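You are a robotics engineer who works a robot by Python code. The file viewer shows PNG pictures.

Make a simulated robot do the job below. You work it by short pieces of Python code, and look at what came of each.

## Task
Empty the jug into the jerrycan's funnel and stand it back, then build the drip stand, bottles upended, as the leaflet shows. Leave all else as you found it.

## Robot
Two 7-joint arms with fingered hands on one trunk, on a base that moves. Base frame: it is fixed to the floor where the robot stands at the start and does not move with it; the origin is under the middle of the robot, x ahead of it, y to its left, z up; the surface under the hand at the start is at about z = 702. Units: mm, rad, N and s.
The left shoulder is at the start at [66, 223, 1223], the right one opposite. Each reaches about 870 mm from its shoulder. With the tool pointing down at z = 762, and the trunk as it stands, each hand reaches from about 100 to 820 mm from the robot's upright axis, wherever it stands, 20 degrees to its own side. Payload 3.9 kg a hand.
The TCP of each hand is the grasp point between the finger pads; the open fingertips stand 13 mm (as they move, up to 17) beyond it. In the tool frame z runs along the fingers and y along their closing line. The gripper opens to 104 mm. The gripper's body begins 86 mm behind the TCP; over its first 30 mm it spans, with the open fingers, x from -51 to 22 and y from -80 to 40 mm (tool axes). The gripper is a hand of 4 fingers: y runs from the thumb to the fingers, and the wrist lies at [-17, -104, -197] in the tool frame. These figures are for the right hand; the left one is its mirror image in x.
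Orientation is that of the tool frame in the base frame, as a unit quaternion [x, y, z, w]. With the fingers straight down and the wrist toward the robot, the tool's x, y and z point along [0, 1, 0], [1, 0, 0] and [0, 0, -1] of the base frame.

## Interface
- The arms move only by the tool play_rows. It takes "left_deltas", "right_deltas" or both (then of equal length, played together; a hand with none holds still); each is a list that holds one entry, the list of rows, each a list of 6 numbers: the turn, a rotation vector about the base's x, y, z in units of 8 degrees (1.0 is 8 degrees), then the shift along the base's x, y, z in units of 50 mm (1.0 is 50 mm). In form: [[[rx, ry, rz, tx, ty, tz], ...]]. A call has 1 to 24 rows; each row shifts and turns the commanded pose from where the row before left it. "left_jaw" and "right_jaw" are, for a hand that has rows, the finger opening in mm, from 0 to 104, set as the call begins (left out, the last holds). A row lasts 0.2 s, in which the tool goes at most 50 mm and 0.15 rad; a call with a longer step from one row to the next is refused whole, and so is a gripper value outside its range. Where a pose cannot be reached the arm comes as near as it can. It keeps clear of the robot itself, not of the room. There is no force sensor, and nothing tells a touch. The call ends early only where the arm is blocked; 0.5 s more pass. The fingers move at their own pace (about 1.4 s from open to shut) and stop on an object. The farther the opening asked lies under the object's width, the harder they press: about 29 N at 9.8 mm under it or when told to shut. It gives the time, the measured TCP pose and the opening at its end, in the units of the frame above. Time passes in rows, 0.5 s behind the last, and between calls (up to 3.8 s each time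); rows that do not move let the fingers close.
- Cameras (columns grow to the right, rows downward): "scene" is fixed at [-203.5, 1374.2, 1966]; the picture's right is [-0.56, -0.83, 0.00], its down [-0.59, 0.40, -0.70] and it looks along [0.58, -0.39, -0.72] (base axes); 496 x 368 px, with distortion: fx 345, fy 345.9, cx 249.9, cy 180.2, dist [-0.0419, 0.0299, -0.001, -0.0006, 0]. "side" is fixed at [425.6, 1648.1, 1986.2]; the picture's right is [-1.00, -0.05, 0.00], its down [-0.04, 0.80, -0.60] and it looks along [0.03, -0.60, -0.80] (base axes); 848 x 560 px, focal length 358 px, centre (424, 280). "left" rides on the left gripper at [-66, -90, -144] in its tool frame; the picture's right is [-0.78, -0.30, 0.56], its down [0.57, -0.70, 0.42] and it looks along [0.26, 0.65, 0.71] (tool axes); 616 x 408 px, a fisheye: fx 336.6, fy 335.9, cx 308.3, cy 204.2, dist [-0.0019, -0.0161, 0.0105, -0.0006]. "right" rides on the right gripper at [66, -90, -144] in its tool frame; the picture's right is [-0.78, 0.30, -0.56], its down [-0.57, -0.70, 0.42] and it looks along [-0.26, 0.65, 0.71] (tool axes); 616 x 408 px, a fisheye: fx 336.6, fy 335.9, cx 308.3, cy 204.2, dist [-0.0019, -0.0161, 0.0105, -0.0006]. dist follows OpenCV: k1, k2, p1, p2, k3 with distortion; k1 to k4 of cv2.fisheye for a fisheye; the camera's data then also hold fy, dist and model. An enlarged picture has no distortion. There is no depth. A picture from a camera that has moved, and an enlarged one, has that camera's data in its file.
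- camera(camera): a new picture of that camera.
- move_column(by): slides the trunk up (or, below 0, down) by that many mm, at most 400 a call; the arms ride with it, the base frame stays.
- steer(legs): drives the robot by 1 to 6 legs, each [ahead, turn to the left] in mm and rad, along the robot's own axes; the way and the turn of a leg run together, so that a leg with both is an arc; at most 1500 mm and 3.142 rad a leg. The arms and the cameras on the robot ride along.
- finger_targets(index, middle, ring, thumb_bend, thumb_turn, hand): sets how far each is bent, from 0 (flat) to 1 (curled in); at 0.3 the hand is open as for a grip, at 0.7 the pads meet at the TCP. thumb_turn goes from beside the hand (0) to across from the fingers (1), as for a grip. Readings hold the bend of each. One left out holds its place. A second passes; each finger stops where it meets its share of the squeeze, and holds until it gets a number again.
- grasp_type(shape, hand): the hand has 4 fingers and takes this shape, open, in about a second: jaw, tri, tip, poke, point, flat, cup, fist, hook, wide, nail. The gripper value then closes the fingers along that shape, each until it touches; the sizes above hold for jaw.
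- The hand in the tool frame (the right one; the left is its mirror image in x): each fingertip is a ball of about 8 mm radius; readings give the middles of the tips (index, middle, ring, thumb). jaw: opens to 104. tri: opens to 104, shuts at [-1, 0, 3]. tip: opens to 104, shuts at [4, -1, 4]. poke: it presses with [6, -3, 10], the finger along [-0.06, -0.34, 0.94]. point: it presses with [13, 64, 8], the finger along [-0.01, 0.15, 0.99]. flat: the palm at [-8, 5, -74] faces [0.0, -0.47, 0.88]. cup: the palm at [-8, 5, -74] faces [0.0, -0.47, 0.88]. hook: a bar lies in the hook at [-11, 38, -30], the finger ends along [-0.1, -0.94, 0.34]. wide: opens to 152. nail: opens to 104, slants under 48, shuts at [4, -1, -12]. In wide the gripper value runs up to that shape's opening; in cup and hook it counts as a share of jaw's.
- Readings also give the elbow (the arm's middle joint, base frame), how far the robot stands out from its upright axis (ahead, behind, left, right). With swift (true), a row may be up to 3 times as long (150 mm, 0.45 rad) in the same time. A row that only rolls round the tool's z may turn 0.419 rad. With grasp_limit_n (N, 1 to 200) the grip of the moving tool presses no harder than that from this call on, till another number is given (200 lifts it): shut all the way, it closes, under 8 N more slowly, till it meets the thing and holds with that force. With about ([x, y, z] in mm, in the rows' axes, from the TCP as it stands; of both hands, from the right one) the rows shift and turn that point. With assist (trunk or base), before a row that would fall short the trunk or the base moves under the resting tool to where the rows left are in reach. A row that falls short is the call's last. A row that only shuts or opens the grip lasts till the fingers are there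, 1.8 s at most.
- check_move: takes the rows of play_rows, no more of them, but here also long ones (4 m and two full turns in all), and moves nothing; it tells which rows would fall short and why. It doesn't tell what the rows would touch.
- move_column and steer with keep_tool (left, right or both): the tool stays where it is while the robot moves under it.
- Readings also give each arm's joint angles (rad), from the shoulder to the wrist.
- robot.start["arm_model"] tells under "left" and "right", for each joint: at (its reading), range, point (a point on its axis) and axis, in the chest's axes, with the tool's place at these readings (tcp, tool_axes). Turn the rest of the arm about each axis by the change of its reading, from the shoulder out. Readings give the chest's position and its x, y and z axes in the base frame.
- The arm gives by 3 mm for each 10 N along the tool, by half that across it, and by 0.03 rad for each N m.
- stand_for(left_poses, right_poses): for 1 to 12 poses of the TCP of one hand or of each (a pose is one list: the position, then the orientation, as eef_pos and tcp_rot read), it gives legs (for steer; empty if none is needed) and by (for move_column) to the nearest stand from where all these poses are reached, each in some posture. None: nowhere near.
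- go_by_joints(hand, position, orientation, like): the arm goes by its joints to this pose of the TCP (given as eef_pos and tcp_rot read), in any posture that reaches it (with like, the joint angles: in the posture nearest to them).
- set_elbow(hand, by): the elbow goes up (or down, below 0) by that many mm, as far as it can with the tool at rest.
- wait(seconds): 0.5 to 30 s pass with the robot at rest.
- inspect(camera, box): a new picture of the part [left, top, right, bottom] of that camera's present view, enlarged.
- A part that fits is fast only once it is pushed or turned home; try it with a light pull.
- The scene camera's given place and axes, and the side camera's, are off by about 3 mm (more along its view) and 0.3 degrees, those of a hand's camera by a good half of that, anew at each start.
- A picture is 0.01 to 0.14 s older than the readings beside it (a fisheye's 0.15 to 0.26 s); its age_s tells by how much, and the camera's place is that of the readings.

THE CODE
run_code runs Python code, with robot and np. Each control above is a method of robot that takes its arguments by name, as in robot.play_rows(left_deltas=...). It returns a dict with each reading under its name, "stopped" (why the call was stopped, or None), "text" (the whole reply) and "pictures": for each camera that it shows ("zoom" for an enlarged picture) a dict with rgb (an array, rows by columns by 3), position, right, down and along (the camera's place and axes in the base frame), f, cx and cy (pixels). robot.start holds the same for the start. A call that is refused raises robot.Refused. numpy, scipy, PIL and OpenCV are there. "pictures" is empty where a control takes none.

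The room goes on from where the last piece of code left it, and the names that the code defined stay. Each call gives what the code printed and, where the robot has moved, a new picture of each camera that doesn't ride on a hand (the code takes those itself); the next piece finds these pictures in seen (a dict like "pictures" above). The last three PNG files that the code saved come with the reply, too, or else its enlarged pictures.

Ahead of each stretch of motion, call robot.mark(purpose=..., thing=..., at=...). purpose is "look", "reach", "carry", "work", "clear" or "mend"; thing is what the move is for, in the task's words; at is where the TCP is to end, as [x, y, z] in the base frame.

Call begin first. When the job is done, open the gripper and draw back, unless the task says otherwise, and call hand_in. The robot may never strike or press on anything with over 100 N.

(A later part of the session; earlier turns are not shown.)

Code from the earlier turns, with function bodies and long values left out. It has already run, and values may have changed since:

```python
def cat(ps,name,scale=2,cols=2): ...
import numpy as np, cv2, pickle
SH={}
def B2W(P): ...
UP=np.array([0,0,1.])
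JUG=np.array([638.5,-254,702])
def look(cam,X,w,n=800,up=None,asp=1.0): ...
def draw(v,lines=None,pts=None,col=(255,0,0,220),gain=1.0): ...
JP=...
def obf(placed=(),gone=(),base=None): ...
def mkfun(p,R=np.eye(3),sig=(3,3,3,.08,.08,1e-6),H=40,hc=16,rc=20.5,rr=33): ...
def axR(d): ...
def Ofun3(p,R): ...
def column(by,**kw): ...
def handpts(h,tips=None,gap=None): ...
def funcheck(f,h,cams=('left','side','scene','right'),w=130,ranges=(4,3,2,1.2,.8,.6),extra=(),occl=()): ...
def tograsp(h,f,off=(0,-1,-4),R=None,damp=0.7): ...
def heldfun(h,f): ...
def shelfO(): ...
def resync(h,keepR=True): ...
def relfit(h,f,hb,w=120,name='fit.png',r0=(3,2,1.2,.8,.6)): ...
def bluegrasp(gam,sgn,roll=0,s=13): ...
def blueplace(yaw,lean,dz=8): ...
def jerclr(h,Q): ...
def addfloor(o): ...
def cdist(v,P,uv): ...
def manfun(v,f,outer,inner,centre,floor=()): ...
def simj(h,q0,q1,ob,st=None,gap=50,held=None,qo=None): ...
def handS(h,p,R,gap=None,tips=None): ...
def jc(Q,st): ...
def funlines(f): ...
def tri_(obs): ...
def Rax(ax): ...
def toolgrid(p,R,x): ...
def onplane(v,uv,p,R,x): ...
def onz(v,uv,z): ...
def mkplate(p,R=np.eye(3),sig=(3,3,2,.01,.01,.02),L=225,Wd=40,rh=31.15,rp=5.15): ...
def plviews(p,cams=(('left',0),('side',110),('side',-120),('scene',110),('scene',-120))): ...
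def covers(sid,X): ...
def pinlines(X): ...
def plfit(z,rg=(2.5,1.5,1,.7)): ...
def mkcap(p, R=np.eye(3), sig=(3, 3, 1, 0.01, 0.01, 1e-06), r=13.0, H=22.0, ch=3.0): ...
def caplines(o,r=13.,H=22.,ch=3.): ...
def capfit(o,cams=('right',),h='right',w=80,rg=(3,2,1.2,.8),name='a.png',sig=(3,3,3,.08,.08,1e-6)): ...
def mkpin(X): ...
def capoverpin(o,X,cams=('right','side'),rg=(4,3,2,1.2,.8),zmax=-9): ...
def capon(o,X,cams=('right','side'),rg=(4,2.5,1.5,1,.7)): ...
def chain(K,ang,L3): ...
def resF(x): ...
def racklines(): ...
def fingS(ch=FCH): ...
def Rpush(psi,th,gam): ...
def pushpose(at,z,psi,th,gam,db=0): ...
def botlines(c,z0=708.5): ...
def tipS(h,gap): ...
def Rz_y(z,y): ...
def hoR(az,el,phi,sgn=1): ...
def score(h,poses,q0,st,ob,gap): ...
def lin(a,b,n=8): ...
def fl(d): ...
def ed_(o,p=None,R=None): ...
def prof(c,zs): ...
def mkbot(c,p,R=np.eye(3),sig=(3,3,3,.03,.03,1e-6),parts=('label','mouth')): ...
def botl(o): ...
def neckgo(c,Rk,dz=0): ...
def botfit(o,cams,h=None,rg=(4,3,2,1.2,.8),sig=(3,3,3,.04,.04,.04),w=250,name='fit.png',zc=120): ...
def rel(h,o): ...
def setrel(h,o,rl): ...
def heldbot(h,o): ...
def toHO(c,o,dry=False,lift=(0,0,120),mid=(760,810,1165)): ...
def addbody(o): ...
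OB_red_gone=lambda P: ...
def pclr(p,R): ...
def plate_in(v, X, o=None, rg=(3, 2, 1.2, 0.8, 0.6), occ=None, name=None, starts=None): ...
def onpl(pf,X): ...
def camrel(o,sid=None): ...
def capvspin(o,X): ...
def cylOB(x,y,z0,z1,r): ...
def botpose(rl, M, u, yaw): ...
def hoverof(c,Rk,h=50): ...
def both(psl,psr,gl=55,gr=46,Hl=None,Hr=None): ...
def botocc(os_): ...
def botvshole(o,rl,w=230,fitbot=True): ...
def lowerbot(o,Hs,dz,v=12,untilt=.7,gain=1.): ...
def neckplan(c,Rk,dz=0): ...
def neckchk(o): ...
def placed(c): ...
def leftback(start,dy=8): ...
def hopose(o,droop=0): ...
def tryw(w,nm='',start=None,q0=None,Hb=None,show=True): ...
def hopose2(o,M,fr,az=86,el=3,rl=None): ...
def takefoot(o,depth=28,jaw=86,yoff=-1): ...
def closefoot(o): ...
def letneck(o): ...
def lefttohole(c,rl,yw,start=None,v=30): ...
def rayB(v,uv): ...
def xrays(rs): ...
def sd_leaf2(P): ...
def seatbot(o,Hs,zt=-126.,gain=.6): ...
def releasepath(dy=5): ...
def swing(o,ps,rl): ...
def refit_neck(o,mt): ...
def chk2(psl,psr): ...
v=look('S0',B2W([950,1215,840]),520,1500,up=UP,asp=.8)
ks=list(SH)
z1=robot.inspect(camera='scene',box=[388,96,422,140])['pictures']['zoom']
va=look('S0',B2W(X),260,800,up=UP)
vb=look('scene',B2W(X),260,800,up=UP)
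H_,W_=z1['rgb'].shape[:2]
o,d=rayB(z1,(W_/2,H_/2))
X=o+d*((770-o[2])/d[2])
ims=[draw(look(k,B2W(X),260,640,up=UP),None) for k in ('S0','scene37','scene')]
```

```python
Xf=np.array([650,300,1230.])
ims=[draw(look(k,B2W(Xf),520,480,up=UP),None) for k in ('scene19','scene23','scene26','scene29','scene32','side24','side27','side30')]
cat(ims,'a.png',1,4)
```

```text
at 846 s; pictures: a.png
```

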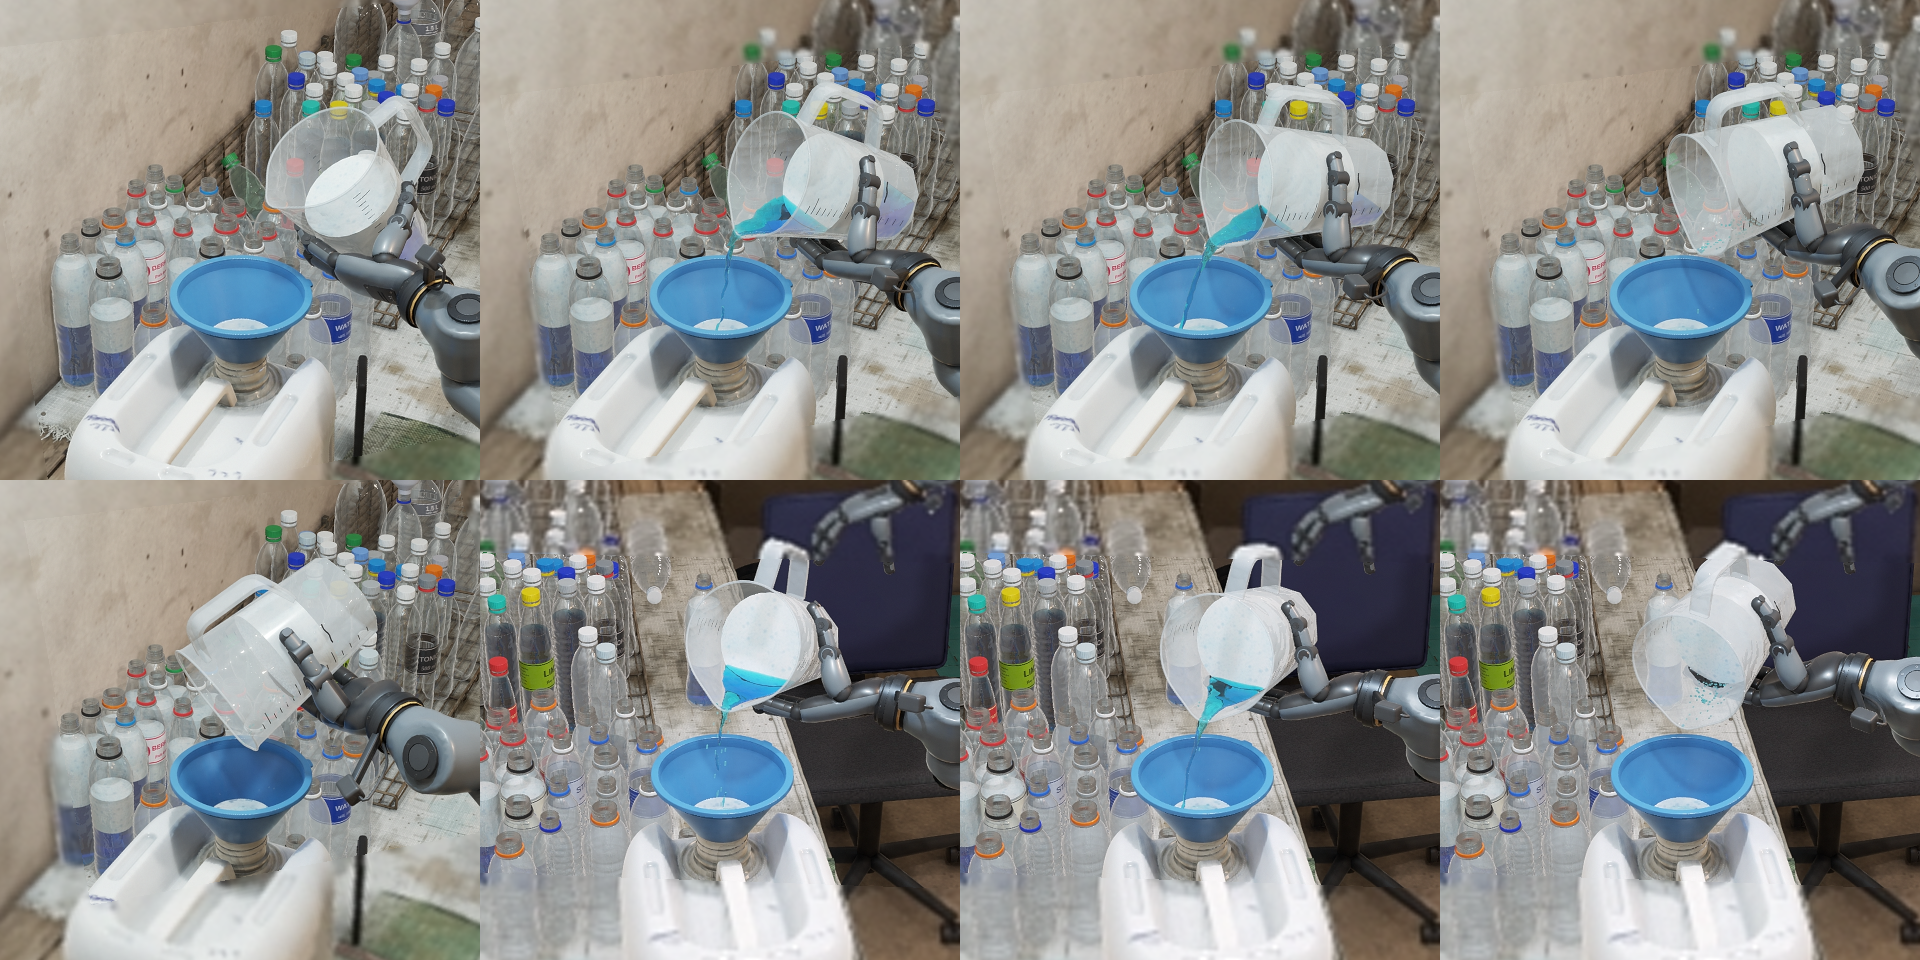

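Request:
hand_in()

```text
Handed in.
```

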